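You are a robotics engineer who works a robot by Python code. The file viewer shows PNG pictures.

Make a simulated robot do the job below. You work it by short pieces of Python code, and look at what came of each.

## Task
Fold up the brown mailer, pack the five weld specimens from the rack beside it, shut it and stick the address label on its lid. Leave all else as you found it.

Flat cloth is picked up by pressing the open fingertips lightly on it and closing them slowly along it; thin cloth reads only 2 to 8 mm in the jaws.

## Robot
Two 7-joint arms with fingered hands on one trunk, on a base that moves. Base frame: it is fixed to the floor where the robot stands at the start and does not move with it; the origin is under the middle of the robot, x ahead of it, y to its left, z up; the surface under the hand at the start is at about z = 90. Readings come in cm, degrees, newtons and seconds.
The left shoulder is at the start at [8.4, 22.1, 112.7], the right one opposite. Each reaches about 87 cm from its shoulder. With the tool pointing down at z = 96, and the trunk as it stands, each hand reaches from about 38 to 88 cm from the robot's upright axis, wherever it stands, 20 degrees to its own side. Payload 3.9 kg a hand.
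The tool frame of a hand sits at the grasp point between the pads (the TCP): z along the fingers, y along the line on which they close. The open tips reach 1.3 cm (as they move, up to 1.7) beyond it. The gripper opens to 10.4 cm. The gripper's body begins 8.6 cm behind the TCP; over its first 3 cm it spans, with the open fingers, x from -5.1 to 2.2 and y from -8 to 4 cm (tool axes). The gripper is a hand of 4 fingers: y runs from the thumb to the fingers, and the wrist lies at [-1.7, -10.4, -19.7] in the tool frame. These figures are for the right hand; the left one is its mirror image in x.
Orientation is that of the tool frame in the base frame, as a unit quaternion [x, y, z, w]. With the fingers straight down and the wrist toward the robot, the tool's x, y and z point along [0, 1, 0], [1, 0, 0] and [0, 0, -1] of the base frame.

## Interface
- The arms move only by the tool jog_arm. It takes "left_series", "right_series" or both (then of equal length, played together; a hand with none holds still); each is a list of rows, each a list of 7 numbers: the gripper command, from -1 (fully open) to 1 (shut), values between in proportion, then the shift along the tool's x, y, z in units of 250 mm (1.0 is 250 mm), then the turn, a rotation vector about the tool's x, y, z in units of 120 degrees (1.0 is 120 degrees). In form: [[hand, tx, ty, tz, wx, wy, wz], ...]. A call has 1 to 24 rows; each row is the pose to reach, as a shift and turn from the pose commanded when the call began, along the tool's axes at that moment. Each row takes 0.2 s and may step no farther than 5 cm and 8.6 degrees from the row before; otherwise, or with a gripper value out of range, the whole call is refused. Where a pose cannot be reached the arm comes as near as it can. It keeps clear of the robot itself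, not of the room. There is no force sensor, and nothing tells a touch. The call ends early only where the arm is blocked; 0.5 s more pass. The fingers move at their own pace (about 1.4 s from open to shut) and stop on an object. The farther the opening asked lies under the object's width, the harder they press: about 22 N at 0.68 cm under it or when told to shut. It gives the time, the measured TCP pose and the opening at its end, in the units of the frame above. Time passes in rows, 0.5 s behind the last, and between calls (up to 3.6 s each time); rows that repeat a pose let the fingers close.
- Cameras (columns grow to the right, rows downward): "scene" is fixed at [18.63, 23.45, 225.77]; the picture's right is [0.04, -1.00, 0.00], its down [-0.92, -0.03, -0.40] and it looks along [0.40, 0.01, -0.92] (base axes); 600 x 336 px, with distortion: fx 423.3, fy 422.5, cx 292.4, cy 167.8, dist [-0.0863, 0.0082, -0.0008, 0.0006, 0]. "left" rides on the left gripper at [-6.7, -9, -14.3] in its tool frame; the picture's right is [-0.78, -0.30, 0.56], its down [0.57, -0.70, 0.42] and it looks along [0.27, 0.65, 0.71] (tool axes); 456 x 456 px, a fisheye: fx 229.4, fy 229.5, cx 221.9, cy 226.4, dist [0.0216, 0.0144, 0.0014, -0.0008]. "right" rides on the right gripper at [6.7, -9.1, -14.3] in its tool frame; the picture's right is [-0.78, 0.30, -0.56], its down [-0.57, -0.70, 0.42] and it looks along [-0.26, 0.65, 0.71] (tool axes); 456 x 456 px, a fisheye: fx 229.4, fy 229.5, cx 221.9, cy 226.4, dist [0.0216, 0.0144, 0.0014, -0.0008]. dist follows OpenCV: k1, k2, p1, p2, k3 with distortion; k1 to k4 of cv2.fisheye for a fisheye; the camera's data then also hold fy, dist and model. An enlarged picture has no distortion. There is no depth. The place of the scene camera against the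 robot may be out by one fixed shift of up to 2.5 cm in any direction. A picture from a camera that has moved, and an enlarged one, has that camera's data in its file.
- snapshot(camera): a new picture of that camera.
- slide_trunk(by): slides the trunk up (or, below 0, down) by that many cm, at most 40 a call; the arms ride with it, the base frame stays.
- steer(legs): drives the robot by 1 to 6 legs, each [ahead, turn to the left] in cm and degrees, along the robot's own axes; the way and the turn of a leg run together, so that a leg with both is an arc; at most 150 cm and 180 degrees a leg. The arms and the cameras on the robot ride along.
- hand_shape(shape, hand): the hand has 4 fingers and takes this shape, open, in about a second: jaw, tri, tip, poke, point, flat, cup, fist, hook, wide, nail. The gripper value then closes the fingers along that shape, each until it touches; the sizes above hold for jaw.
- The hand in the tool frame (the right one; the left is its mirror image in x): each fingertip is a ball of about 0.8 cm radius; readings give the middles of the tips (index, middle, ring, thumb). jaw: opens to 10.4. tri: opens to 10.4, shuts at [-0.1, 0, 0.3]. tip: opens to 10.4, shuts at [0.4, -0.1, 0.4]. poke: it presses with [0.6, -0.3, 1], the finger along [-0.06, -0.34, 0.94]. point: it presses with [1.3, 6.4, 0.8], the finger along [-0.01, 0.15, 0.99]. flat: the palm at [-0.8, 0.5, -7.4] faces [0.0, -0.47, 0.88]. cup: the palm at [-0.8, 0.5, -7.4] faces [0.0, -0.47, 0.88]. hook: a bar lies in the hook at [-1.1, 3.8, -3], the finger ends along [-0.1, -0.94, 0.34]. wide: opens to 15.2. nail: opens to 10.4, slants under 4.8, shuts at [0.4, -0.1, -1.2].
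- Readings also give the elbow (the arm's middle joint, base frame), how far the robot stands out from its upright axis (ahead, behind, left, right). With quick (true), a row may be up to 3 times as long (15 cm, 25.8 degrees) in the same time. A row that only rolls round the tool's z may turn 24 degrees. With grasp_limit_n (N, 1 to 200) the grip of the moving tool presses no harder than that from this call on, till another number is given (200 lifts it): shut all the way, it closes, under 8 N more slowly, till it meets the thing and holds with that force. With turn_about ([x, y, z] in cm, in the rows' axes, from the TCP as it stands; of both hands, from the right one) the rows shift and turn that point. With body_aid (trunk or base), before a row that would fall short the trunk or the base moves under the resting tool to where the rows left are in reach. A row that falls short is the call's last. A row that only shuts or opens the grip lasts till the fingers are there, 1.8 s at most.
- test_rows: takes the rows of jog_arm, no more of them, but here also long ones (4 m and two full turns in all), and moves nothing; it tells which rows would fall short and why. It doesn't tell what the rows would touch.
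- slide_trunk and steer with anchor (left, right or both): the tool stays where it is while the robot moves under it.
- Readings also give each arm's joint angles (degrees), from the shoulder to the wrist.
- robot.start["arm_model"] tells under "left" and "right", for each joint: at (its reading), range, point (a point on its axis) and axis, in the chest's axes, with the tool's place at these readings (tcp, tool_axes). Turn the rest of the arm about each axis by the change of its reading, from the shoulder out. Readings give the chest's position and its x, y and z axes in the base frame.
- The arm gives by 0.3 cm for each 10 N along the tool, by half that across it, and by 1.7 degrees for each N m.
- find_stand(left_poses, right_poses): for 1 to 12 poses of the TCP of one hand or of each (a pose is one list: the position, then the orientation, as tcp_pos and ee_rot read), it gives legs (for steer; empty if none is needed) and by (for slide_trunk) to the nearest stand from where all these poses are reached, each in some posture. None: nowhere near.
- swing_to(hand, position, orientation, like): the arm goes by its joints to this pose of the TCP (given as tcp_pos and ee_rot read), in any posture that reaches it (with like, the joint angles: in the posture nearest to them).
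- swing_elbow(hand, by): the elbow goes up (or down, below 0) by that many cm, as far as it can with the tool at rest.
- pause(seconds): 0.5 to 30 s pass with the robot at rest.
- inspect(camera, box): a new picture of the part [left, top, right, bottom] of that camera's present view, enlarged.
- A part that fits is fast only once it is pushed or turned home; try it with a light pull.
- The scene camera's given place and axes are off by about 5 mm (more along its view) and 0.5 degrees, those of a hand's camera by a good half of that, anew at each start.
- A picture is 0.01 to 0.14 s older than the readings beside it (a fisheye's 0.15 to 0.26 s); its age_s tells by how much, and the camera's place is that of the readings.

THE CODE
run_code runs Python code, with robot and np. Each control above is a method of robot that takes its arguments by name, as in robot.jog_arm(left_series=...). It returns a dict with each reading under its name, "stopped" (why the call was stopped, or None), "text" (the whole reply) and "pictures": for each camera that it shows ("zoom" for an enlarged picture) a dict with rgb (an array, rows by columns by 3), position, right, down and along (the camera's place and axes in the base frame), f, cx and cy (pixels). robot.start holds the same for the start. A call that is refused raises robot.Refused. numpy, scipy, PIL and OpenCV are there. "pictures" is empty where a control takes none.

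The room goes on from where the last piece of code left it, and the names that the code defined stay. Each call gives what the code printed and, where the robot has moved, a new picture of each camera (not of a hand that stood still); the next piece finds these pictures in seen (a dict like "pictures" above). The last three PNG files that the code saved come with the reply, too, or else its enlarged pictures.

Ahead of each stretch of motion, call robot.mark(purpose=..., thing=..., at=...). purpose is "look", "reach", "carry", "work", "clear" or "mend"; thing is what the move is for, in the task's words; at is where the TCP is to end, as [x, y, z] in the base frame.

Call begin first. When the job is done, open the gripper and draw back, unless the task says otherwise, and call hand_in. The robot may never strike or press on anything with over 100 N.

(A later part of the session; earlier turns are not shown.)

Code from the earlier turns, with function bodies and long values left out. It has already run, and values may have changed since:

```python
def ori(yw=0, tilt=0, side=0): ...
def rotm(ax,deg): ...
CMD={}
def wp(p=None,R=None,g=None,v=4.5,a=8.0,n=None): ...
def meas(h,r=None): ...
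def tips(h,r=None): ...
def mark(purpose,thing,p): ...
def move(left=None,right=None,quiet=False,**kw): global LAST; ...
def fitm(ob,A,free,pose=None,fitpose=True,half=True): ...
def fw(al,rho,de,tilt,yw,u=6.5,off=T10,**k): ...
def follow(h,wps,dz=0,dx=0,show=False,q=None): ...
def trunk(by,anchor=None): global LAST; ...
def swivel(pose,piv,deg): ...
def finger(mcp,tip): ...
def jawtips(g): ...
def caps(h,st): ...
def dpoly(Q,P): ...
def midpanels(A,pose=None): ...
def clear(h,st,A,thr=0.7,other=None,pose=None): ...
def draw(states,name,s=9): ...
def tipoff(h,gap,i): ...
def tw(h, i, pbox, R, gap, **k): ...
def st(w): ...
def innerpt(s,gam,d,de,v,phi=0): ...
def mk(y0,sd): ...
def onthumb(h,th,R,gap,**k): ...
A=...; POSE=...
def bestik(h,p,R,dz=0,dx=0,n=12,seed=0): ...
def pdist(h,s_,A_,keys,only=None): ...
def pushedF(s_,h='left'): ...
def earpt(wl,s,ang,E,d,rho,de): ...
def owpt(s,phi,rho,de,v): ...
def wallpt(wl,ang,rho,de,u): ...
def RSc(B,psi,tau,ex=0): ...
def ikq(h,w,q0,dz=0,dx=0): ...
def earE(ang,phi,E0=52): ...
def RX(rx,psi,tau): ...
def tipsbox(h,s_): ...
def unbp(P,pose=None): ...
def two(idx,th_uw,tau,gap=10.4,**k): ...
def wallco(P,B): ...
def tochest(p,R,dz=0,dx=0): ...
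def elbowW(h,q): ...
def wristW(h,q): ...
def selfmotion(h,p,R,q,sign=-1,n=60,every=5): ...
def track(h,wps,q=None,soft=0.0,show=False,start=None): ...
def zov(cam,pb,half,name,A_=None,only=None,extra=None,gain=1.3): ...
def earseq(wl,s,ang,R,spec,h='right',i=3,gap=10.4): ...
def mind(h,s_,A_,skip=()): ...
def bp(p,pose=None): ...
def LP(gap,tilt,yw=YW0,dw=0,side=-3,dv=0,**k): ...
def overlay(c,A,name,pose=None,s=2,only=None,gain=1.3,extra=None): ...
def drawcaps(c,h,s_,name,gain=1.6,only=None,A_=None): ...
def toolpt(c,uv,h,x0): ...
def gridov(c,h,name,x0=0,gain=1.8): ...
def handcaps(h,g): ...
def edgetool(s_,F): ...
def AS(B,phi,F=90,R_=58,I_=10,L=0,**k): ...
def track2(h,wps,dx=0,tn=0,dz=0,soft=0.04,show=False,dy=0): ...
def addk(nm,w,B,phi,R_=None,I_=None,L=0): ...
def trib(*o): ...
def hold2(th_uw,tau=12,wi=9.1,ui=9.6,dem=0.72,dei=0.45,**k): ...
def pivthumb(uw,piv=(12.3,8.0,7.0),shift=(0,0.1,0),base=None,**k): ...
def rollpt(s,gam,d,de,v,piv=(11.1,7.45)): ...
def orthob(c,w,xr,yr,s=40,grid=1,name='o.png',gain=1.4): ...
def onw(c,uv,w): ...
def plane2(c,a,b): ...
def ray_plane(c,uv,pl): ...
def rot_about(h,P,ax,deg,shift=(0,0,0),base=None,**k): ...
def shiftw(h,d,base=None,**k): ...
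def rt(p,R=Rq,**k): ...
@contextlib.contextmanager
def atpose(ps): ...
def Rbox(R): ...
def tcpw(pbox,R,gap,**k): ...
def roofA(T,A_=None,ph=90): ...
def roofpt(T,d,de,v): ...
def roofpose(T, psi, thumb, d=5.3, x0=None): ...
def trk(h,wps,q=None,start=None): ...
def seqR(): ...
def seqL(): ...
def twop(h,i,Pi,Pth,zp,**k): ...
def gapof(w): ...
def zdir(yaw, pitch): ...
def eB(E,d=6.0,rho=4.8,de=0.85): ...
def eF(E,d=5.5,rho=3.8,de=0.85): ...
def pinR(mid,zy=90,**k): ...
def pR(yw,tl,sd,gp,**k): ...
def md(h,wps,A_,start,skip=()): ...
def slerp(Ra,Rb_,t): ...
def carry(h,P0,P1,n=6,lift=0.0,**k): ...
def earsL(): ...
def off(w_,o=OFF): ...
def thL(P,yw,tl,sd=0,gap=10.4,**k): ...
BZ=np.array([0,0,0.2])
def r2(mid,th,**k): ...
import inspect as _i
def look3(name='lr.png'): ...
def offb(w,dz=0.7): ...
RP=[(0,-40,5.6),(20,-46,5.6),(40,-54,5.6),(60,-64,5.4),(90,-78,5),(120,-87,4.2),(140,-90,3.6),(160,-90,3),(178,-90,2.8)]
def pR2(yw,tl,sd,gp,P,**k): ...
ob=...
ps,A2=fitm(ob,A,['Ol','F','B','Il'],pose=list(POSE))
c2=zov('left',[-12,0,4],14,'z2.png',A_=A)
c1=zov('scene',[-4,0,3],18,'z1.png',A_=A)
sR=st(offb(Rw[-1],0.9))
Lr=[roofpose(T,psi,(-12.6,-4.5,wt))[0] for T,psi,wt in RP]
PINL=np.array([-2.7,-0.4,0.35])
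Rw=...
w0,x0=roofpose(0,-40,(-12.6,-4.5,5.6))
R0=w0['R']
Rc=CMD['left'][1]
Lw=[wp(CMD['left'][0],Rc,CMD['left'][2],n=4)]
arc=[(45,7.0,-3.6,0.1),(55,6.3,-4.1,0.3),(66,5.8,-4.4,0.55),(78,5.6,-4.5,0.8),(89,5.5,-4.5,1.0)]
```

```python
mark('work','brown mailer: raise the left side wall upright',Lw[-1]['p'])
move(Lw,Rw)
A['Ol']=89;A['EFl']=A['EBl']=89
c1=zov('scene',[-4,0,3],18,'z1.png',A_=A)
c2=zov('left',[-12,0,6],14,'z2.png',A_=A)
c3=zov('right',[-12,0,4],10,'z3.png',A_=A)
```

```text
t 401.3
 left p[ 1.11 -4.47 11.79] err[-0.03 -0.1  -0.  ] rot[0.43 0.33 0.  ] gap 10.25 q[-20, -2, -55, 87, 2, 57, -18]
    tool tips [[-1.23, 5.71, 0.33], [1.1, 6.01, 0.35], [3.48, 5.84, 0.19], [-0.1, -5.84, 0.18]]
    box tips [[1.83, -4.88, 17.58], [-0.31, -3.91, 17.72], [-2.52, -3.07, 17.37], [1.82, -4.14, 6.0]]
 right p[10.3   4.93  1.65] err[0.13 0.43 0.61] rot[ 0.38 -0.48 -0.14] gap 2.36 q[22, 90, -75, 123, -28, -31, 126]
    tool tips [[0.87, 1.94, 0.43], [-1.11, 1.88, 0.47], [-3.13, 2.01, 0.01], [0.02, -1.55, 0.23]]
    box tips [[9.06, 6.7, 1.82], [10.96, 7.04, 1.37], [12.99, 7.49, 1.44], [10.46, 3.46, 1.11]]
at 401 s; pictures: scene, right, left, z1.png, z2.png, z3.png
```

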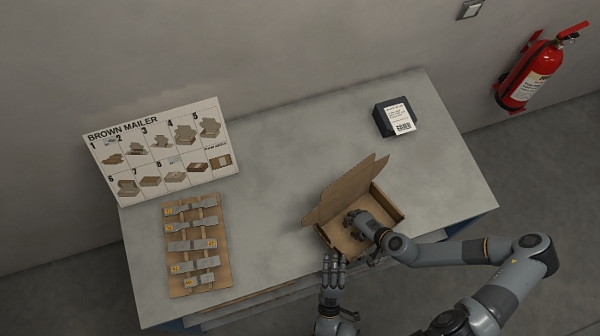

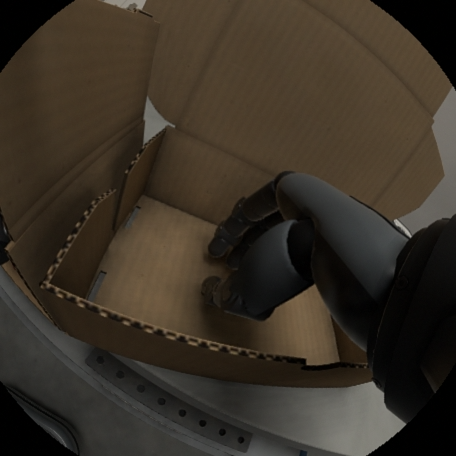

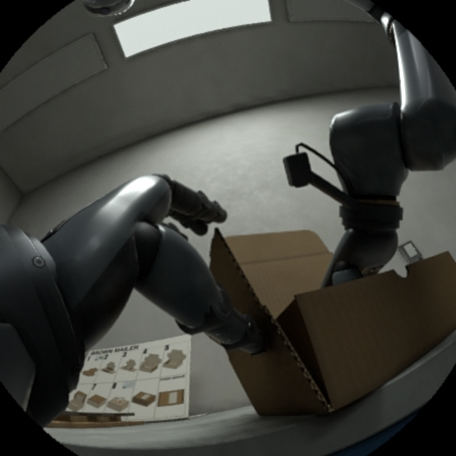

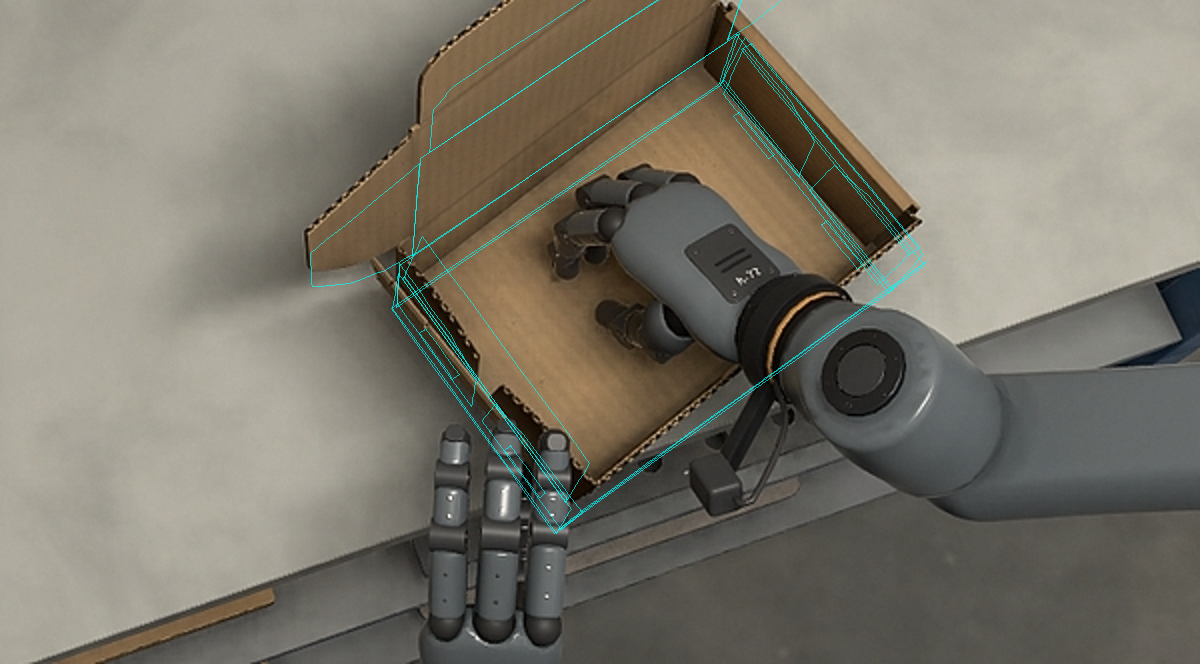

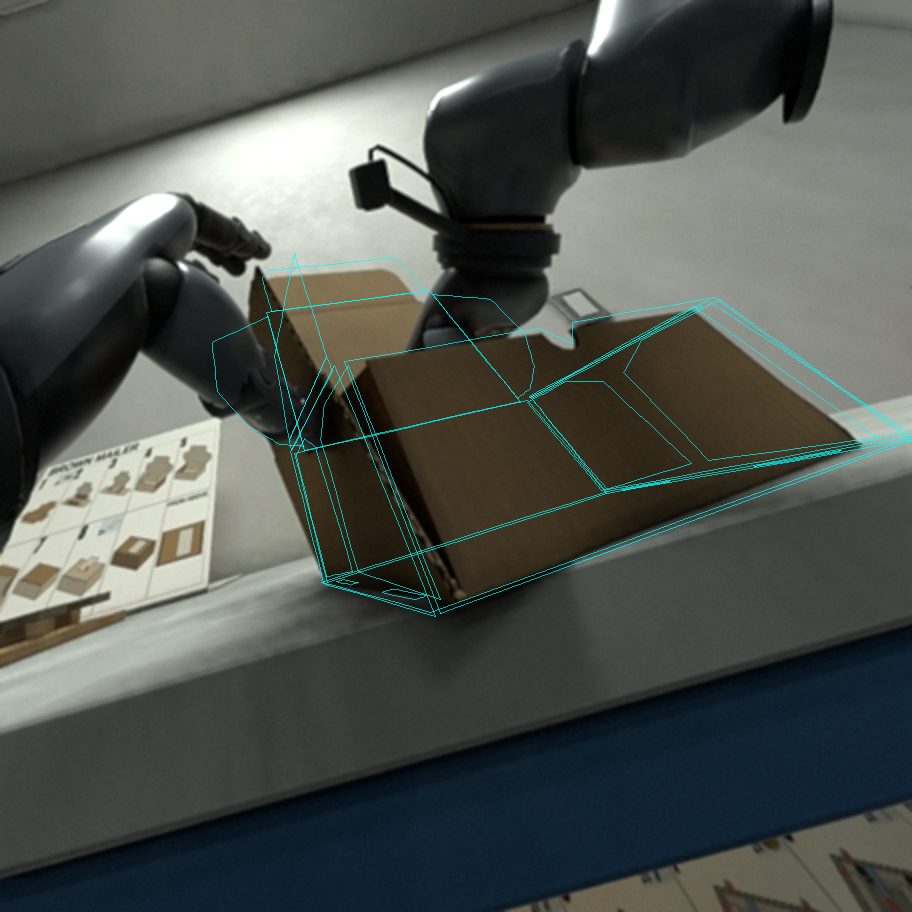

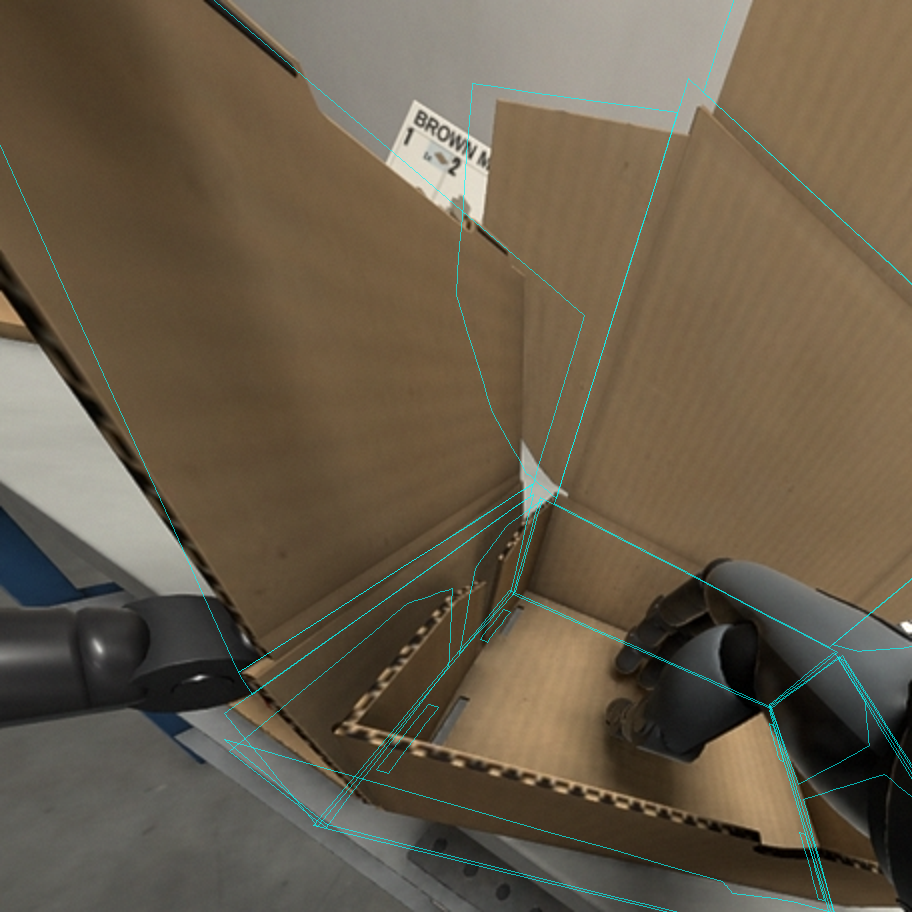

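```python
c1=zov('scene',[-1,1,3],19,'z1.png',A_=A,only=['NO'])
```

```text
at 401 s; pictures: z1.png
```

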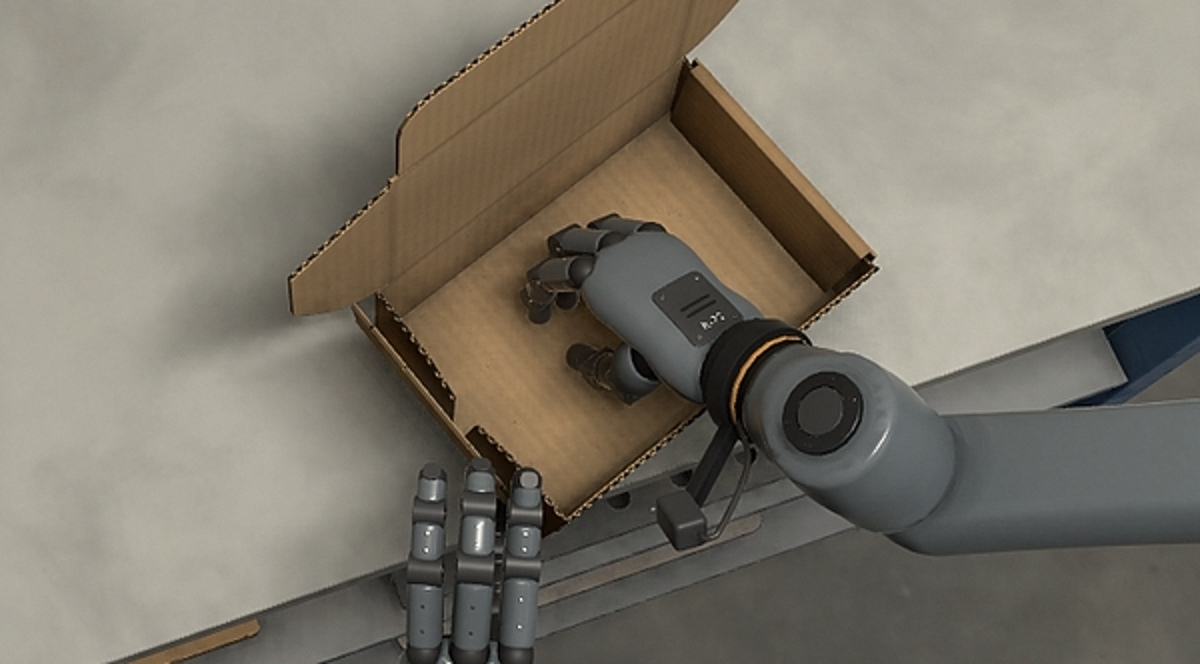

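```python
A['Ol']=80
ob=[(c1,'Il',2,(352,305)),(c1,'F',6,(567,522)),(c1,'B',3,(377,293)),(c1,'B',2,(693,58)),(c1,'F',2,(878,268)),(c2,'Ol',0,(459,597)),(c2,'Ol',3,(323,571)),(c2,'F',6,(367,362)),(c2,'Il',1,(258,267)),(c2,'F',1,(856,446))]
ps,A2=fitm(ob,A,['Ol','F','B','Il'],pose=list(POSE))
POSE[:]=ps; A.update(A2)
print(np.round([unbp(t) for t in tips('right')],2)); print(np.round([unbp(t) for t in tips('left')],2))
print(clear('right',CMD['right'],A,2.0)); print(clear('left',CMD['left'],A,2.0))
sR=[meas('right')[0],meas('right')[1],CMD['right'][2]]
Lr=[roofpose(T,psi,(-12.6,-4.5,wt))[0] for T,psi,wt in RP]
for w,(T,psi,wt) in zip(Lr,RP):
    print(T,clear('left',st(w),roofA(T),0.8,other=sR)); print('      R:',clear('right',sR,roofA(T),1.3))
print(track2('left',Lr,show=True))
c2=zov('left',[-12,0,6],14,'z2.png',A_=A)
c3=zov('right',[-12,0,4],10,'z3.png',A_=A)
c1=zov('scene',[-1,1,3],19,'z1.png',A_=A)
```

```text
pose [13.41  5.36 18.6 ] {'Ol': 76.3, 'F': 84.6, 'B': 86.9, 'Il': 3.8} res [0.2  0.14 0.1  0.21 0.08 0.02 0.53 0.09 0.19 0.07]
[[-3.66  2.63  1.8 ]
 [-1.77  2.35  1.36]
 [ 0.28  2.13  1.43]
 [-3.37 -0.85  1.1 ]]
[[-14.13  -5.97  17.44]
 [-15.83  -4.38  17.57]
 [-17.64  -2.89  17.23]
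 [-13.9   -5.27   5.95]]
thT/base:-0.7 thT/table:-0.5 ringT/base:-0.2 midT/base:-0.2 ringT/table:-0.0 midT/table:-0.0 idxT/base:0.2 idxT/table:0.4 thI/base:0.8
thT/Ol:-0.2 thT/Rl:0.6 thI/Ol:0.9 thM/Ol:1.0 thI/Rl:1.2 thT/Il:1.3 thM/Rl:1.3 idxM/Il:1.4 thT/EFl:1.5
0 cam/table:-1.8 camarm/table:-1.0 ringT/Il:-0.9 midT/Ol:-0.6 midT/Rl:-0.6 ringT/Rl:-0.4 midT/EFl:-0.3 ringM/Il:-0.2 midT/Il:-0.2
      R: thT/base:-0.1 thT/table:0.1 midT/base:0.4 ringT/base:0.4 midT/table:0.6 ringT/table:0.6 idxT/base:0.8 idxT/table:1.0
20 ringT/Il:-0.9 midT/Rl:-0.9 midT/Ol:-0.9 midT/EFl:-0.8 ringM/Il:-0.6 midT/Il:-0.6 midM/Il:-0.2 ringT/Rl:-0.2 midM/Rl:-0.2
      R: thT/base:-0.1 thT/table:0.1 midT/base:0.4 ringT/base:0.4 midT/table:0.6 ringT/table:0.6 idxT/base:0.8 idxT/table:1.0
40 ringM/Il:-1.0 ringT/Il:-0.9 midT/Il:-0.8 midT/Rl:-0.8 midT/EFl:-0.7 midM/Il:-0.7 midM/Rl:-0.5 midT/Ol:-0.5 idxT/Ol:-0.4
      R: thT/base:-0.1 thT/table:0.1 midT/base:0.4 ringT/base:0.4 midT/table:0.6 ringT/table:0.6 idxT/base:0.8 idxT/table:1.0
60 midM/Il:-1.0 midT/Il:-0.9 ringM/Il:-0.8 ringT/Il:-0.7 idxT/Ol:-0.7 midM/Rl:-0.6 idxT/Rl:-0.6 midT/Rl:-0.5 midT/EFl:-0.5
      R: thT/base:-0.1 thT/table:0.1 midT/base:0.4 ringT/base:0.4 midT/table:0.6 ringT/table:0.6 idxT/base:0.8 idxT/table:1.0
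90 midM/Il:-0.9 idxT/Rl:-0.9 ringM/Il:-0.9 idxT/Ol:-0.8 idxM/Rl:-0.8 idxT/EFl:-0.8 idxM/Il:-0.7 midM/Rl:-0.6 idxT/Il:-0.6
      R: thT/base:-0.1 thT/table:0.1 thP/Il:0.3 midT/base:0.4 ringT/base:0.4 idxP/Il:0.5 midT/table:0.6 ringT/table:0.6 idxT/base:0.8
120 idxM/Rl:-1.0 ringM/Il:-1.0 midM/Il:-0.9 idxT/EFl:-0.9 idxM/Il:-0.8 idxM/EFl:-0.8 midM/Rl:-0.6 idxT/Ol:-0.6 idxM/Ol:-0.5
      R: thT/base:-0.1 thT/table:0.1 midT/base:0.4 ringT/base:0.4 midT/table:0.6 ringT/table:0.6 idxT/base:0.8 idxM/Il:0.9 thM/Il:0.9
140 midM/Il:-1.0 idxM/Il:-0.9 ringM/Il:-0.9 idxM/Rl:-0.9 ringP/Il:-0.8 idxT/EFl:-0.7 ringP/Rl:-0.7 midP/Il:-0.6 midP/Rl:-0.5
      R: thT/base:-0.1 thT/table:0.1 midT/base:0.4 ringT/base:0.4 midT/table:0.6 ringT/table:0.6 idxT/base:0.8 idxT/table:1.0
160 idxM/Il:-1.0 midM/Il:-1.0 ringM/Il:-0.9 ringP/Il:-0.8 ringP/Rl:-0.8 idxT/Il:-0.8 midT/Il:-0.7 ringT/Il:-0.6 idxT/EFl:-0.6
      R: thT/base:-0.1 thT/table:0.1 midT/base:0.4 ringT/base:0.4 midT/table:0.6 ringT/table:0.6 idxT/base:0.8 idxT/table:1.0
178 idxT/Il:-0.9 ringT/Il:-0.9 midT/Il:-0.8 ringT/EFl:-0.6 midT/EFl:-0.5 idxT/EFl:-0.4 ringT/Ol:-0.3 midT/Ol:-0.2 thT/Ol:-0.1
      R: thT/base:-0.1 thT/table:0.1 midT/base:0.4 ringT/base:0.4 midT/table:0.6 ringT/table:0.6 idxT/base:0.8 idxT/table:1.0
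[-13   4 -56  87   3  56 -16] 0.0
[ -8   8 -57  86   2  57 -12] 0.0
[ -3  11 -58  84   0  58  -8] 0.0
[  3  14 -60  82  -1  59  -4] 0.0
[  9  17 -62  79  -3  61  -1] 0.0
[ 15  19 -64  76  -5  64   2] 0.0
[ 20  20 -66  73  -7  67   5] 0.0
[ 26  20 -69  69  -9  70   8] 0.0
[ 32  19 -72  64 -11  73  10] 0.0
[ 37  18 -75  60 -13  77  12] 0.0
[ 43  16 -78  54 -15  82  13] 0.0
[ 43  18 -78  57 -15  78  19] 0.0
[ 44  20 -79  60 -15  74  24] 0.0
[ 45  21 -80  63 -16  71  30] 0.0
[ 47  23 -81  66 -15  66  38] 0.0
[ 48  24 -82  68 -15  62  46] 0.0
[ 48  25 -83  70 -14  58  51] 0.0
[ 48  26 -83  72 -14  54  57] 0.0
[ 48  28 -83  74 -13  50  61] 0.0
[ 47  29 -83  77 -12  47  65] 0.0
[ 47  30 -83  79 -11  43  68] 0.0
[ 47  31 -84  81 -11  38  73] 0.0
[ 47  32 -85  84 -11  32  77] 0.0
[ 51  33 -89  86 -12  26  85] 0.0
[ 57  33 -93  87 -12  23  90] 0.0
[ 63  33 -98  87 -12  21  97] 0.0
[  71   31 -105   87  -12   19  104] 0.0
[  79   28 -111   86  -11   18  112] 0.0
[22, 27, 31, 34, 37, 40, 42, 43, 43, 42, 38, 33, 37, 41, 44, 46, 47, 48, 49, 51, 52, 53, 54, 55, 56, 54, 49, 42, 36]
at 401 s; pictures: z2.png, z3.png, z1.png
```

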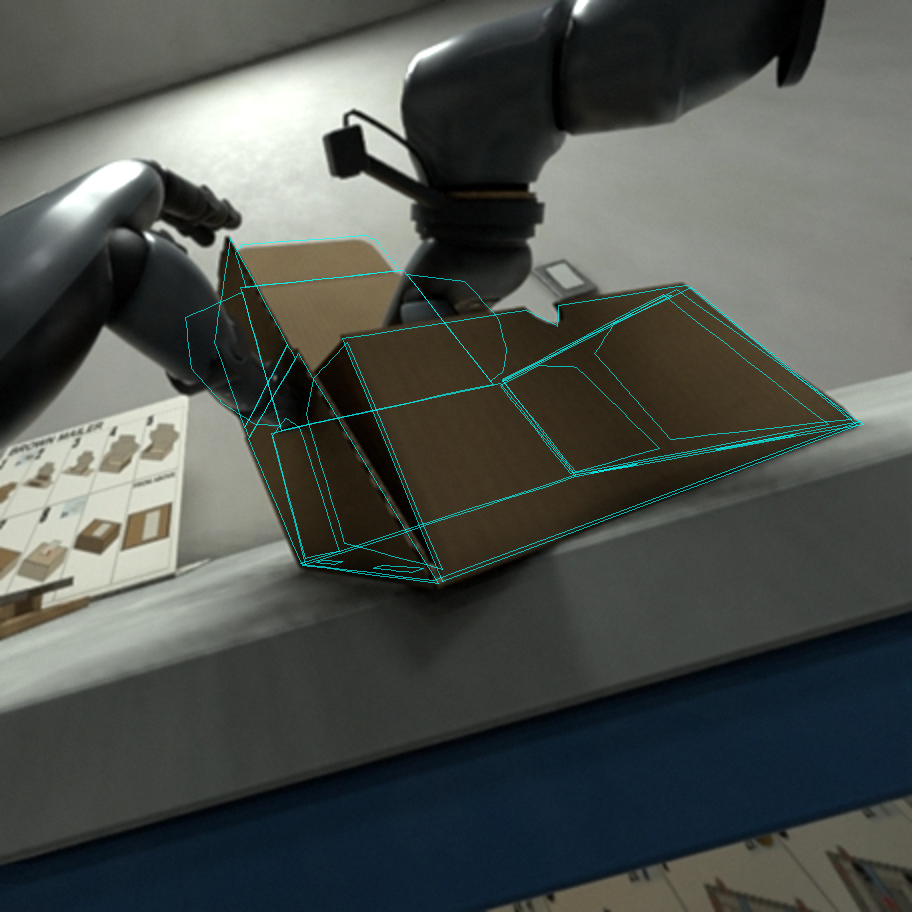

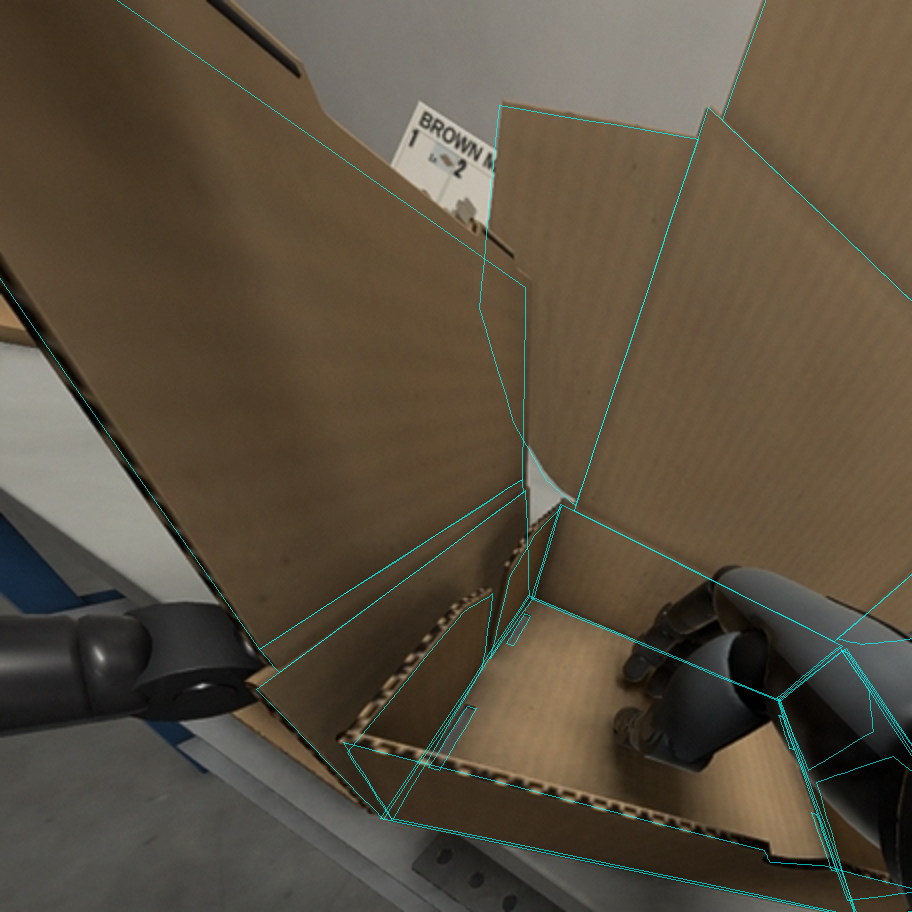

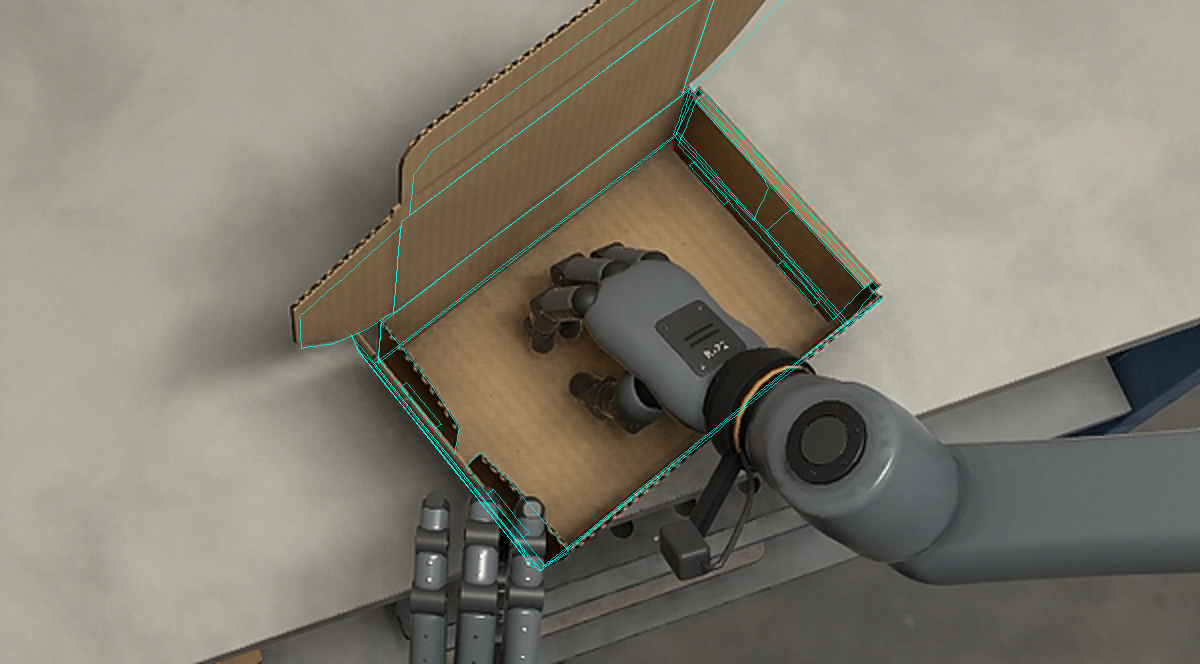

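```python
import types
def gl(f,seen=None):
    out=set()
    def rec(co):
        out.update(co.co_names)
        for c in co.co_consts:
            if isinstance(c,types.CodeType): rec(c)
    rec(f.__code__); return {n for n in out if n in globals() and not isinstance(globals()[n],(types.FunctionType,types.ModuleType))}
USED={}
for n,f in list(globals().items()):
    if isinstance(f,types.FunctionType) and f.__globals__ is globals() and n not in('gl',):
        for g_ in gl(f): USED.setdefault(g_,[]).append(n)
for k,v in USED.items(): print(k,v[:6])
```

```text
T ['proj', 'ray', 'setframe', 'W', 'fk', 'ik']
robot ['zoom', 'test', 'move', 'mark', 'cur', 'shape']
CAL ['fix']
LAST ['fix', 'sync', 'move', 'meas', 'tips', 'rep']
Rot ['fix', 'fk', 'ori', 'ik', 'rotm', 'sync']
Z ['S']
BR ['setframe', 'toB', 'W', 'sync', 'meas', 'reframe']
BO ['setframe', 'toB', 'W']
EV ['setframe']
yaw ['setframe', 'reframe']
EZ ['setframe']
EU ['setframe']
AM ['fk', 'ik', 'bestik']
R0 ['ori']
r_ ['ik', 'fitm']
B2C ['chk']
ZT ['brief', 'bw', 'sync', 'meas', 'mark', 'zoomat']
HU ['panels', 'bp', '_panels', 'innerpt', 'owpt', 'earE']
HV ['panels', '_panels', 'earpt', 'wallco', 'hold2']
CMD ['sync', 'expand', 'test', 'move', 'rep', 'shape']
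obs ['add']
POSE ['fitm', 'bp', 'reframe', 'bo', 'RSc', 'RX']
x ['fitm', 'two', 'pivthumb', 'roofpose']
SC ['bp', 'unbp', 'orthob', 'twop']
EDGEV ['bp', 'clear', 'mind']
m6 ['lidpose']
ps ['lidwp']
STAND ['tochest', 'track2']
_hc ['handcaps']
A ['pushedF', 'AS', 'zov', 'roofA', 'eB', 'eF']
PIN ['LP']
II_ ['addk']
RR_ ['addk']
KF ['addk']
RP0 ['pivthumb']
Rb ['orthob']
PINL ['pinR', 'pR']
at 401 s; pictures: none, as the robot has not moved
```

```python
R0=np.diag([-1.,1,-1])
print(np.abs(ori(15.72-4,12,12)-CMD['right'][1]).max(), POSE)
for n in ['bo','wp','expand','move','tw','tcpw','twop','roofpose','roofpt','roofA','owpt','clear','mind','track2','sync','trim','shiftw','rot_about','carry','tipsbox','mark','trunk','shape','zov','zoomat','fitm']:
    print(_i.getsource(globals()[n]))
```

```text
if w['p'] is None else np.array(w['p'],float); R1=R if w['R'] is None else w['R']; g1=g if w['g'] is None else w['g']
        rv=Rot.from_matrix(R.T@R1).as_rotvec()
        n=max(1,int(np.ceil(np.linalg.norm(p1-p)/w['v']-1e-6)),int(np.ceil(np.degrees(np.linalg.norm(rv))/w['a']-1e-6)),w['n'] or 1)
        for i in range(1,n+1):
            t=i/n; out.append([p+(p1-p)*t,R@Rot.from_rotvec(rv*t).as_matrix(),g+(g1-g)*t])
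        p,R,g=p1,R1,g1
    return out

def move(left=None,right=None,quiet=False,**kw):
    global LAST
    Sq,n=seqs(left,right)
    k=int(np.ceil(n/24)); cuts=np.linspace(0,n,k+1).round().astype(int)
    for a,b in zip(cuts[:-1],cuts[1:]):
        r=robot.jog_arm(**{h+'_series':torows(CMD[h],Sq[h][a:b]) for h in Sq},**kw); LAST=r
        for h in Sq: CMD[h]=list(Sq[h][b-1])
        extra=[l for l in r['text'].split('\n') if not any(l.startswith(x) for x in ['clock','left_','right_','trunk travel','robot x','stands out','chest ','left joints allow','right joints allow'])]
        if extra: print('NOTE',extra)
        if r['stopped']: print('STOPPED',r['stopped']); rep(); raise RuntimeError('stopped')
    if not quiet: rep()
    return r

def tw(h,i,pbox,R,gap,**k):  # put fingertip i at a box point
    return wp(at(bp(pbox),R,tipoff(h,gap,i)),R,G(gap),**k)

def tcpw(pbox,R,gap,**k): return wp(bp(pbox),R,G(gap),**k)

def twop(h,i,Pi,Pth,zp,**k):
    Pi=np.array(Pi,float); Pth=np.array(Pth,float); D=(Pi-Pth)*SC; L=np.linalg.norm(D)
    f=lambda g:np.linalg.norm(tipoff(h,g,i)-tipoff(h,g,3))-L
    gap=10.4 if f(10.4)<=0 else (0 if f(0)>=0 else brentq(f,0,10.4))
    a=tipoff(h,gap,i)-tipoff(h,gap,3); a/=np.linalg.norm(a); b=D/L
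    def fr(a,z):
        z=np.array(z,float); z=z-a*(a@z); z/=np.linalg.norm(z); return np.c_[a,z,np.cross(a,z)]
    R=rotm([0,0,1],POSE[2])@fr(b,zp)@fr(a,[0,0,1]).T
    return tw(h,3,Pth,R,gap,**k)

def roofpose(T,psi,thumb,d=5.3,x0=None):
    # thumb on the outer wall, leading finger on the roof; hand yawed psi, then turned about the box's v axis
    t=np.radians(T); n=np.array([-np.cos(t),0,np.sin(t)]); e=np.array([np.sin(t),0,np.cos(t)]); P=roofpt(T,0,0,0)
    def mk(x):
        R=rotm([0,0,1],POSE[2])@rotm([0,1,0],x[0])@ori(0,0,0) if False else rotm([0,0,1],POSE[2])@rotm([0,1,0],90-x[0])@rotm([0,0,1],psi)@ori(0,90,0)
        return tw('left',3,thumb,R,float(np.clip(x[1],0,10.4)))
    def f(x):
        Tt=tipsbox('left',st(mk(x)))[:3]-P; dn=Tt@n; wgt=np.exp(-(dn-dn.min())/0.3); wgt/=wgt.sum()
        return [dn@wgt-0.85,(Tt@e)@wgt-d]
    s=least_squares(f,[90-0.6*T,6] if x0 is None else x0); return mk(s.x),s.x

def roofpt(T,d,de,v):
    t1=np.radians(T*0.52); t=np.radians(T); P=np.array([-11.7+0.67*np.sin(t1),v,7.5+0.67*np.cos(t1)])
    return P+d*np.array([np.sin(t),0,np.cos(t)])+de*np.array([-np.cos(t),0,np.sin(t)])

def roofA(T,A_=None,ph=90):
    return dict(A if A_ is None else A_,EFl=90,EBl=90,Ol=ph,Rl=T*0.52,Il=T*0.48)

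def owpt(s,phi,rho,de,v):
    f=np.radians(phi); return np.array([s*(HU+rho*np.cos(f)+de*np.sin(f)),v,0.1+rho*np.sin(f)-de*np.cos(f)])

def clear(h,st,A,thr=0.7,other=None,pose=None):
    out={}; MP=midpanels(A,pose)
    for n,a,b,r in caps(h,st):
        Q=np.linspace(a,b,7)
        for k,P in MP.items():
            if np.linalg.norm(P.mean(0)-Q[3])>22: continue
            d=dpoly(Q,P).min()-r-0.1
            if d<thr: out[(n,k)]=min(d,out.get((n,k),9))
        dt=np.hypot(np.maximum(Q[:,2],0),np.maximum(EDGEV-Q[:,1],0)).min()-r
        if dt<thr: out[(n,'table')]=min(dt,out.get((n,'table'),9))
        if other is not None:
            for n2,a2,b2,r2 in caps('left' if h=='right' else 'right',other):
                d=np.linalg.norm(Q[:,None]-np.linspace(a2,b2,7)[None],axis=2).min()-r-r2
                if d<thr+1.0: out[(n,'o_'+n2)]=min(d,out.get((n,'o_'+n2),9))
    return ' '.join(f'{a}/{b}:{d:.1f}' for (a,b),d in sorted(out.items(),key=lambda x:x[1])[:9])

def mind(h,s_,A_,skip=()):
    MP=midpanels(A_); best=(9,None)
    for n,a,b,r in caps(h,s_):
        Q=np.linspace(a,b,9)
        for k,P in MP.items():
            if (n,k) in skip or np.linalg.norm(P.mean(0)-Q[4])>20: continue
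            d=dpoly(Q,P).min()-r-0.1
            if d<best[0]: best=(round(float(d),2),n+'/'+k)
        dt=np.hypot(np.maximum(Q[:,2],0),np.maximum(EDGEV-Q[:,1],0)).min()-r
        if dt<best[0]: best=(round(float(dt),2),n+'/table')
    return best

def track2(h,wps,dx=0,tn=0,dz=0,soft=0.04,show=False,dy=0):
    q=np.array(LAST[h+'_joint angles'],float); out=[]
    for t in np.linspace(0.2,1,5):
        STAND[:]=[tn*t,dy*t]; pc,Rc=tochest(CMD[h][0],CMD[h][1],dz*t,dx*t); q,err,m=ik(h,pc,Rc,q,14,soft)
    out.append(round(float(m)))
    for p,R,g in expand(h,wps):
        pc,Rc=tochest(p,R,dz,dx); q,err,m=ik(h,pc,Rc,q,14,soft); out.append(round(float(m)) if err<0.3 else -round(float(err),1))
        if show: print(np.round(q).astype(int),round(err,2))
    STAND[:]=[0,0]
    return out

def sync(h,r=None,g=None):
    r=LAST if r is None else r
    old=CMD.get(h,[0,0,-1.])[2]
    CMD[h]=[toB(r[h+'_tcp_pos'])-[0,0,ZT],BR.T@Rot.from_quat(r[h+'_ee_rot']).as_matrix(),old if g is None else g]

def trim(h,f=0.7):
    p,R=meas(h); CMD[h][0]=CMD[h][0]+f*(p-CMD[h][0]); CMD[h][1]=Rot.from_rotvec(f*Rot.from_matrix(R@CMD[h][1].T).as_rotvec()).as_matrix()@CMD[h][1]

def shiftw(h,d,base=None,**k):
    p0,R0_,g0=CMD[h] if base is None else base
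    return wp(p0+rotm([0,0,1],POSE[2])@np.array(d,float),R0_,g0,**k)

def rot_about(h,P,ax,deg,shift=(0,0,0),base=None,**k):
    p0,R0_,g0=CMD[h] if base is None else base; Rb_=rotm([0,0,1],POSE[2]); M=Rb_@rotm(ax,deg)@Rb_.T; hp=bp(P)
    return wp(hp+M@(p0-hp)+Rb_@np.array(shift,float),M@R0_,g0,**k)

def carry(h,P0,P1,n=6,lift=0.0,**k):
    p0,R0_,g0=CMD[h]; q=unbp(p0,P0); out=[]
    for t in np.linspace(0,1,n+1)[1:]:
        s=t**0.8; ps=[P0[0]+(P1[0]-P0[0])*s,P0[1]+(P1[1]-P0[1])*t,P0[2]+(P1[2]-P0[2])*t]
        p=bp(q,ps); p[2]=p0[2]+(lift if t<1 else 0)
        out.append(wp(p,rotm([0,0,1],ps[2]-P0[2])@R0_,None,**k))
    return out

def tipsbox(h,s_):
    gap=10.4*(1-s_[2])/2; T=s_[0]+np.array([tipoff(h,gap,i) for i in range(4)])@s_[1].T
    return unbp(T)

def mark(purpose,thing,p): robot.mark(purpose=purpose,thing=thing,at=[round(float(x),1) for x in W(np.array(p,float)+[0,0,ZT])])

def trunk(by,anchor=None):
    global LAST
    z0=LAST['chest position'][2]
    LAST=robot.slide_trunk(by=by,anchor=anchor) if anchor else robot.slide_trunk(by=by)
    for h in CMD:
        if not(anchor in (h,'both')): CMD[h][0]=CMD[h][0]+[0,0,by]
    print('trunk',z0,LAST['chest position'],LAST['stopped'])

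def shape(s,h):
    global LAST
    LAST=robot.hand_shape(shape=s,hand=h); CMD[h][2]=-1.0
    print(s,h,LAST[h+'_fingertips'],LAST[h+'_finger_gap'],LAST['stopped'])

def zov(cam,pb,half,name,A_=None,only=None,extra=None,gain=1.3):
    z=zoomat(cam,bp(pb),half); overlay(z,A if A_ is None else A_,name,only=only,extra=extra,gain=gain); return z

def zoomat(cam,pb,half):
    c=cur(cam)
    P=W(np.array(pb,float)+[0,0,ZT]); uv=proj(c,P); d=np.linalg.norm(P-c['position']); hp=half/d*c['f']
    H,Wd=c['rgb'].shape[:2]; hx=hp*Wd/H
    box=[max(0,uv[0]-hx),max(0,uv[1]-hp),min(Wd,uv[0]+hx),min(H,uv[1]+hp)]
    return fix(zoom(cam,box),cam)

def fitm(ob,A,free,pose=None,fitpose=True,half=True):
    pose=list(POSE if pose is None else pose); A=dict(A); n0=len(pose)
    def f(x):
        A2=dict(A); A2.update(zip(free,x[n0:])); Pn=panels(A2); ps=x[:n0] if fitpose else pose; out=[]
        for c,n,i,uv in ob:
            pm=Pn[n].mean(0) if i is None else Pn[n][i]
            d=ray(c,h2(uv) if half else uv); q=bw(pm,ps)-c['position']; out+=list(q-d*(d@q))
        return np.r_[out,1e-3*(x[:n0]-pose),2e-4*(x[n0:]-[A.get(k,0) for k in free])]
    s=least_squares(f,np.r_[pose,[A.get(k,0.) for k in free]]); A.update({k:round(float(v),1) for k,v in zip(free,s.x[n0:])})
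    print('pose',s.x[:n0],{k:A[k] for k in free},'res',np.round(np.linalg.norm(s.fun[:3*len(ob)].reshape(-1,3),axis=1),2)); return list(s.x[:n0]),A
at 401 s; pictures: none, as the robot has not moved
```

```python
print(np.abs(ori(15.72-4,12,12)-CMD['right'][1]).max(), np.round(POSE,2))
sR=[meas('right')[0],meas('right')[1],CMD['right'][2]]
Lr=[roofpose(T_,psi,(-12.6,-4.5,wt))[0] for T_,psi,wt in RP]
for w,(T_,psi,wt) in zip(Lr,RP):
    print(T_,np.round(tipsbox('left',st(w)),1).tolist(),round(gapof(w),1)); print('      L:',clear('left',st(w),roofA(T_),0.8,other=sR)); print('      R:',clear('right',sR,roofA(T_),1.3))
print(track2('left',Lr,show=True))
```

```text
1.5853659721093427e-05 [13.41  5.36 18.6 ]
0 [[-12.5, -5.0, 13.5], [-14.1, -3.7, 13.3], [-16.0, -2.6, 13.1], [-12.6, -4.5, 5.6]] 6.3
      L: idxT/Il:-0.2 thT/Ol:-0.1 thT/EFl:0.2 idxM/Il:0.8
      R: thT/base:-0.1 thT/table:0.1 midT/base:0.4 ringT/base:0.4 midT/table:0.6 ringT/table:0.6 idxT/base:0.8 idxT/table:1.0
20 [[-10.6, -5.1, 13.4], [-12.0, -3.6, 13.6], [-13.8, -2.3, 13.9], [-12.6, -4.5, 5.6]] 6.5
      L: idxT/Il:-0.2 thT/Ol:-0.1 thT/EFl:0.2
      R: thT/base:-0.1 thT/table:0.1 midT/base:0.4 ringT/base:0.4 midT/table:0.6 ringT/table:0.6 idxT/base:0.8 idxT/table:1.0
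40 [[-8.7, -5.2, 12.7], [-9.8, -3.5, 13.2], [-11.3, -2.0, 13.9], [-12.6, -4.5, 5.6]] 6.6
      L: idxT/Il:-0.2 thT/Ol:-0.1 thT/EFl:0.2 idxP/o_cam:1.7 idxM/o_cam:1.7
      R: thT/base:-0.1 thT/table:0.1 midT/base:0.4 ringT/base:0.4 midT/table:0.6 ringT/table:0.6 idxT/base:0.8 idxT/table:1.0
60 [[-7.1, -5.3, 11.4], [-7.9, -3.4, 12.0], [-8.9, -1.6, 12.8], [-12.6, -4.5, 5.4]] 6.6
      L: idxT/Il:-0.2 thT/Ol:-0.1 thT/EFl:0.2 midT/Il:0.7 idxP/o_cam:1.4 idxM/o_cam:1.6
      R: thT/base:-0.1 thT/table:0.1 midT/base:0.4 ringT/base:0.4 midT/table:0.6 ringT/table:0.6 idxT/base:0.8 idxT/table:1.0
90 [[-5.8, -5.4, 8.7], [-6.1, -3.4, 9.1], [-6.5, -1.3, 9.8], [-12.6, -4.5, 5.0]] 6.2
      L: idxT/Il:-0.2 thT/Ol:-0.1 midT/Il:0.2 thT/EFl:0.2 midM/o_palm:1.3 midT/o_palm:1.4 palm/o_cam:1.5 idxM/o_palm:1.6 midT/o_thP:1.6
      R: thT/base:-0.1 thT/table:0.1 thP/Il:0.3 midT/base:0.4 ringT/base:0.4 idxP/Il:0.5 midT/table:0.6 ringT/table:0.6 idxT/base:0.8
120 [[-6.1, -5.4, 5.8], [-6.1, -3.4, 5.9], [-6.2, -1.3, 6.4], [-12.6, -4.5, 4.2]] 5.2
      L: thT/Ol:-0.1 idxT/Il:-0.1 midT/Il:-0.0 thT/EFl:0.2 ringT/Il:0.3 midM/o_thP:0.6 midT/o_thP:0.7 ringP/o_palm:0.8 ringM/o_palm:0.8
      R: thT/base:-0.1 thT/table:0.1 midT/base:0.4 ringT/base:0.4 midT/table:0.6 ringT/table:0.6 idxT/base:0.8 idxM/Il:0.9 thM/Il:0.9
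140 [[-7.0, -5.4, 4.1], [-7.0, -3.4, 4.1], [-7.0, -1.3, 4.5], [-12.6, -4.5, 3.6]] 4.1
      L: thT/Ol:-0.1 midT/Il:-0.1 idxT/Il:-0.1 ringT/Il:0.2 thT/EFl:0.2 midP/o_thP:0.6 midM/o_thP:0.7 thI/Ol:0.7 midM/o_thK:0.9
      R: thT/base:-0.1 thT/table:0.1 midT/base:0.4 ringT/base:0.4 midT/table:0.6 ringT/table:0.6 idxT/base:0.8 idxT/table:1.0
160 [[-8.4, -5.3, 2.8], [-8.4, -3.4, 2.8], [-8.4, -1.4, 3.2], [-12.6, -4.5, 3.0]] 2.6
      L: thT/Ol:-0.1 midT/Il:-0.0 idxT/Il:-0.0 ringT/Il:0.1 thT/EFl:0.2 thI/Ol:0.7 thM/Ol:0.8 midP/o_thK:1.1 midP/o_thP:1.1
      R: thT/base:-0.1 thT/table:0.1 midT/base:0.4 ringT/base:0.4 midT/table:0.6 ringT/table:0.6 idxT/base:0.8 idxT/table:1.0
178 [[-10.0, -5.2, 2.1], [-10.0, -3.4, 2.1], [-9.9, -1.5, 2.5], [-12.6, -4.5, 2.8]] 1.1
      L: thT/Ol:-0.1 midT/Il:-0.0 idxT/Il:-0.0 ringT/Il:0.1 thT/EFl:0.2 thI/Ol:0.5 thK/Ol:0.5 thK/Rl:0.5 thM/Ol:0.5
      R: thT/base:-0.1 thT/table:0.1 midT/base:0.4 ringT/base:0.4 midT/table:0.6 ringT/table:0.6 idxT/base:0.8 idxT/table:1.0
[-16  -5 -55  79   7  61 -23] 0.0
[-17  -1 -56  85   4  51 -23] 0.0
[-17   2 -56  91   2  41 -23] 0.0
[-16   4 -56  95   1  34 -22] 0.0
[-15   6 -56  99  -1  27 -20] 0.0
[-13   8 -57 102  -2  19 -18] 0.0
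[-11  11 -58 105  -2  12 -15] 0.0
[ -7  13 -59 107  -2   5 -12] 0.0
[ -2  16 -60 109  -1  -2  -9] 0.0
[  3  18 -62 111   2 -10  -5] 0.0
[  9  21 -63 113   5 -17  -2] 0.0
[ 16  23 -65 113  11 -23   1] 0.0
[ 23  24 -67 114  17 -29   3] 0.0
[ 28  24 -68 113  23 -35   4] 0.0
[ 33  24 -69 112  29 -40   5] 0.0
[ 38  23 -70 110  36 -45   5] 0.0
[ 41  22 -70 109  39 -49   6] 0.0
[ 43  21 -71 107  43 -52   6] 0.0
[ 47  18 -72 104  45 -59   8] 0.0
[ 50  16 -73 102  47 -65   9] 0.0
[ 53  14 -74  99  50 -70  10] 0.0
[22, 18, 22, 25, 27, 29, 31, 34, 36, 35, 33, 31, 31, 30, 31, 32, 34, 35, 37, 40, 39, 37]
at 401 s; pictures: none, as the robot has not moved
```

```python
def RL(x0_,psi): return rotm([0,0,1],POSE[2])@rotm([0,1,0],90-x0_)@rotm([0,0,1],psi)@ori(0,90,0)
Lw=[tw('left',3,(-12.7,-4.6,5.8),RL(101,-41),10.4,n=3),tw('left',3,(-12.6,-4.5,5.6),RL(102,-41),6.6,n=4),dict(roofpose(5,-42,(-12.6,-4.5,5.6))[0],n=2),dict(roofpose(25,-47,(-12.6,-4.5,5.6))[0],n=2)]
wr=rot_about('right',(-3.4,-0.85,0.5),np.array([0.45,0.89,0])/np.linalg.norm([0.45,0.89]),8,shift=(0,0,-0.05),n=3)
Rw=[wr]
sR=st(offb(wr,0.7))
print(np.round(tipsbox('right',st(wr)),2))
for w,(T_,psi,wt) in list(zip(Lr,RP))[3:]:
    print(T_,'L:',clear('left',st(w),roofA(T_),0.5,other=sR)); print('      R:',clear('right',sR,roofA(T_),1.6))
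print(track2('right',Rw),track2('left',Lw))
```

```text
[[-3.76  2.26  1.42]
 [-1.98  2.07  0.77]
 [ 0.02  1.75  0.48]
 [-3.71 -1.63  0.29]]
60 L: idxT/Il:-0.2 thT/Ol:-0.1 thT/EFl:0.2
      R: thT/base:-0.1 thT/table:0.2 ringT/base:0.2 ringT/table:0.4 midT/base:0.5 midT/table:0.7 idxT/base:1.1 idxT/table:1.3 thI/base:1.3
90 L: idxT/Il:-0.2 thT/Ol:-0.1 midT/Il:0.2 thT/EFl:0.2
      R: thT/base:-0.1 thT/table:0.2 ringT/base:0.2 ringT/table:0.4 midT/base:0.5 midT/table:0.7 thP/Il:0.9 idxP/Il:1.1 idxT/base:1.1
120 L: thT/Ol:-0.1 idxT/Il:-0.1 midT/Il:-0.0 thT/EFl:0.2 ringT/Il:0.3 midM/o_thP:1.4 midT/o_thP:1.5 idxM/o_thP:1.5
      R: thT/base:-0.1 thT/table:0.2 ringT/base:0.2 ringT/table:0.4 midT/base:0.5 midT/table:0.7 idxM/Il:0.9 idxT/Il:1.0 thM/Il:1.0
140 L: thT/Ol:-0.1 midT/Il:-0.1 idxT/Il:-0.1 ringT/Il:0.2 thT/EFl:0.2 midP/o_thP:1.4 midM/o_thP:1.4 midM/o_thK:1.5
      R: thT/base:-0.1 thT/table:0.2 ringT/base:0.2 ringT/table:0.4 midT/base:0.5 midT/table:0.7 idxT/base:1.1 idxT/table:1.3 thI/base:1.3
160 L: thT/Ol:-0.1 midT/Il:-0.0 idxT/Il:-0.0 ringT/Il:0.1 thT/EFl:0.2
      R: thT/base:-0.1 thT/table:0.2 ringT/base:0.2 ringT/table:0.4 midT/base:0.5 midT/table:0.7 idxT/base:1.1 idxT/table:1.3 thI/base:1.3
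178 L: thT/Ol:-0.1 midT/Il:-0.0 idxT/Il:-0.0 ringT/Il:0.1 thT/EFl:0.2
      R: thT/base:-0.1 thT/table:0.2 ringT/base:0.2 ringT/table:0.4 midT/base:0.5 midT/table:0.7 idxT/base:1.1 idxT/table:1.3 thI/base:1.3
[22, 23, 25, 27] [22, 21, 20, 19, 19, 19, 19, 19, 20, 22, 25, 28]
at 401 s; pictures: none, as the robot has not moved
```

```python
wr=rot_about('right',(-3.4,-0.85,0.5),np.array([0.45,0.89,0])/np.linalg.norm([0.45,0.89]),8,shift=(0,0,0.05),n=3)
mark('work','brown mailer: fold the left inner wall over',Lw[-1]['p'])
move(Lw,[wr])
A=roofA(25)
c1=zov('scene',[-1,1,3],19,'z1.png',A_=A)
c2=zov('left',[-12,0,6],14,'z2.png',A_=A)
c3=zov('right',[-12,0,6],10,'z3.png',A_=A)
```

```text
t 404.0
 left p[ 3.24 -2.96  9.83] err[-0.31 -0.05  0.17] rot[0.41 0.51 0.27] gap 5.67 q[-14, 7, -59, 97, 11, 36, -31]
    tool tips [[-0.98, 3.62, 0.35], [1.11, 3.89, 0.32], [3.25, 4.02, 0.1], [0.22, -3.44, 0.31]]
    box tips [[5.01, -2.89, 13.15], [3.25, -1.9, 13.75], [1.32, -1.07, 14.25], [2.46, -2.79, 6.46]]
 right p[10.39  4.92  2.13] err[0.15 0.44 0.99] rot[ 0.59  0.17 -0.33] gap 2.66 q[14, 90, -66, 118, -48, -23, 149]
    tool tips [[0.87, 1.94, 0.43], [-1.11, 1.88, 0.47], [-3.13, 2.01, 0.01], [0.04, -2.11, 0.27]]
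    box tips [[9.2, 6.69, 2.52], [11.01, 7.04, 1.81], [13.03, 7.49, 1.58], [10.51, 2.94, 1.37]]
at 404 s; pictures: scene, right, left, z1.png, z2.png, z3.png
```

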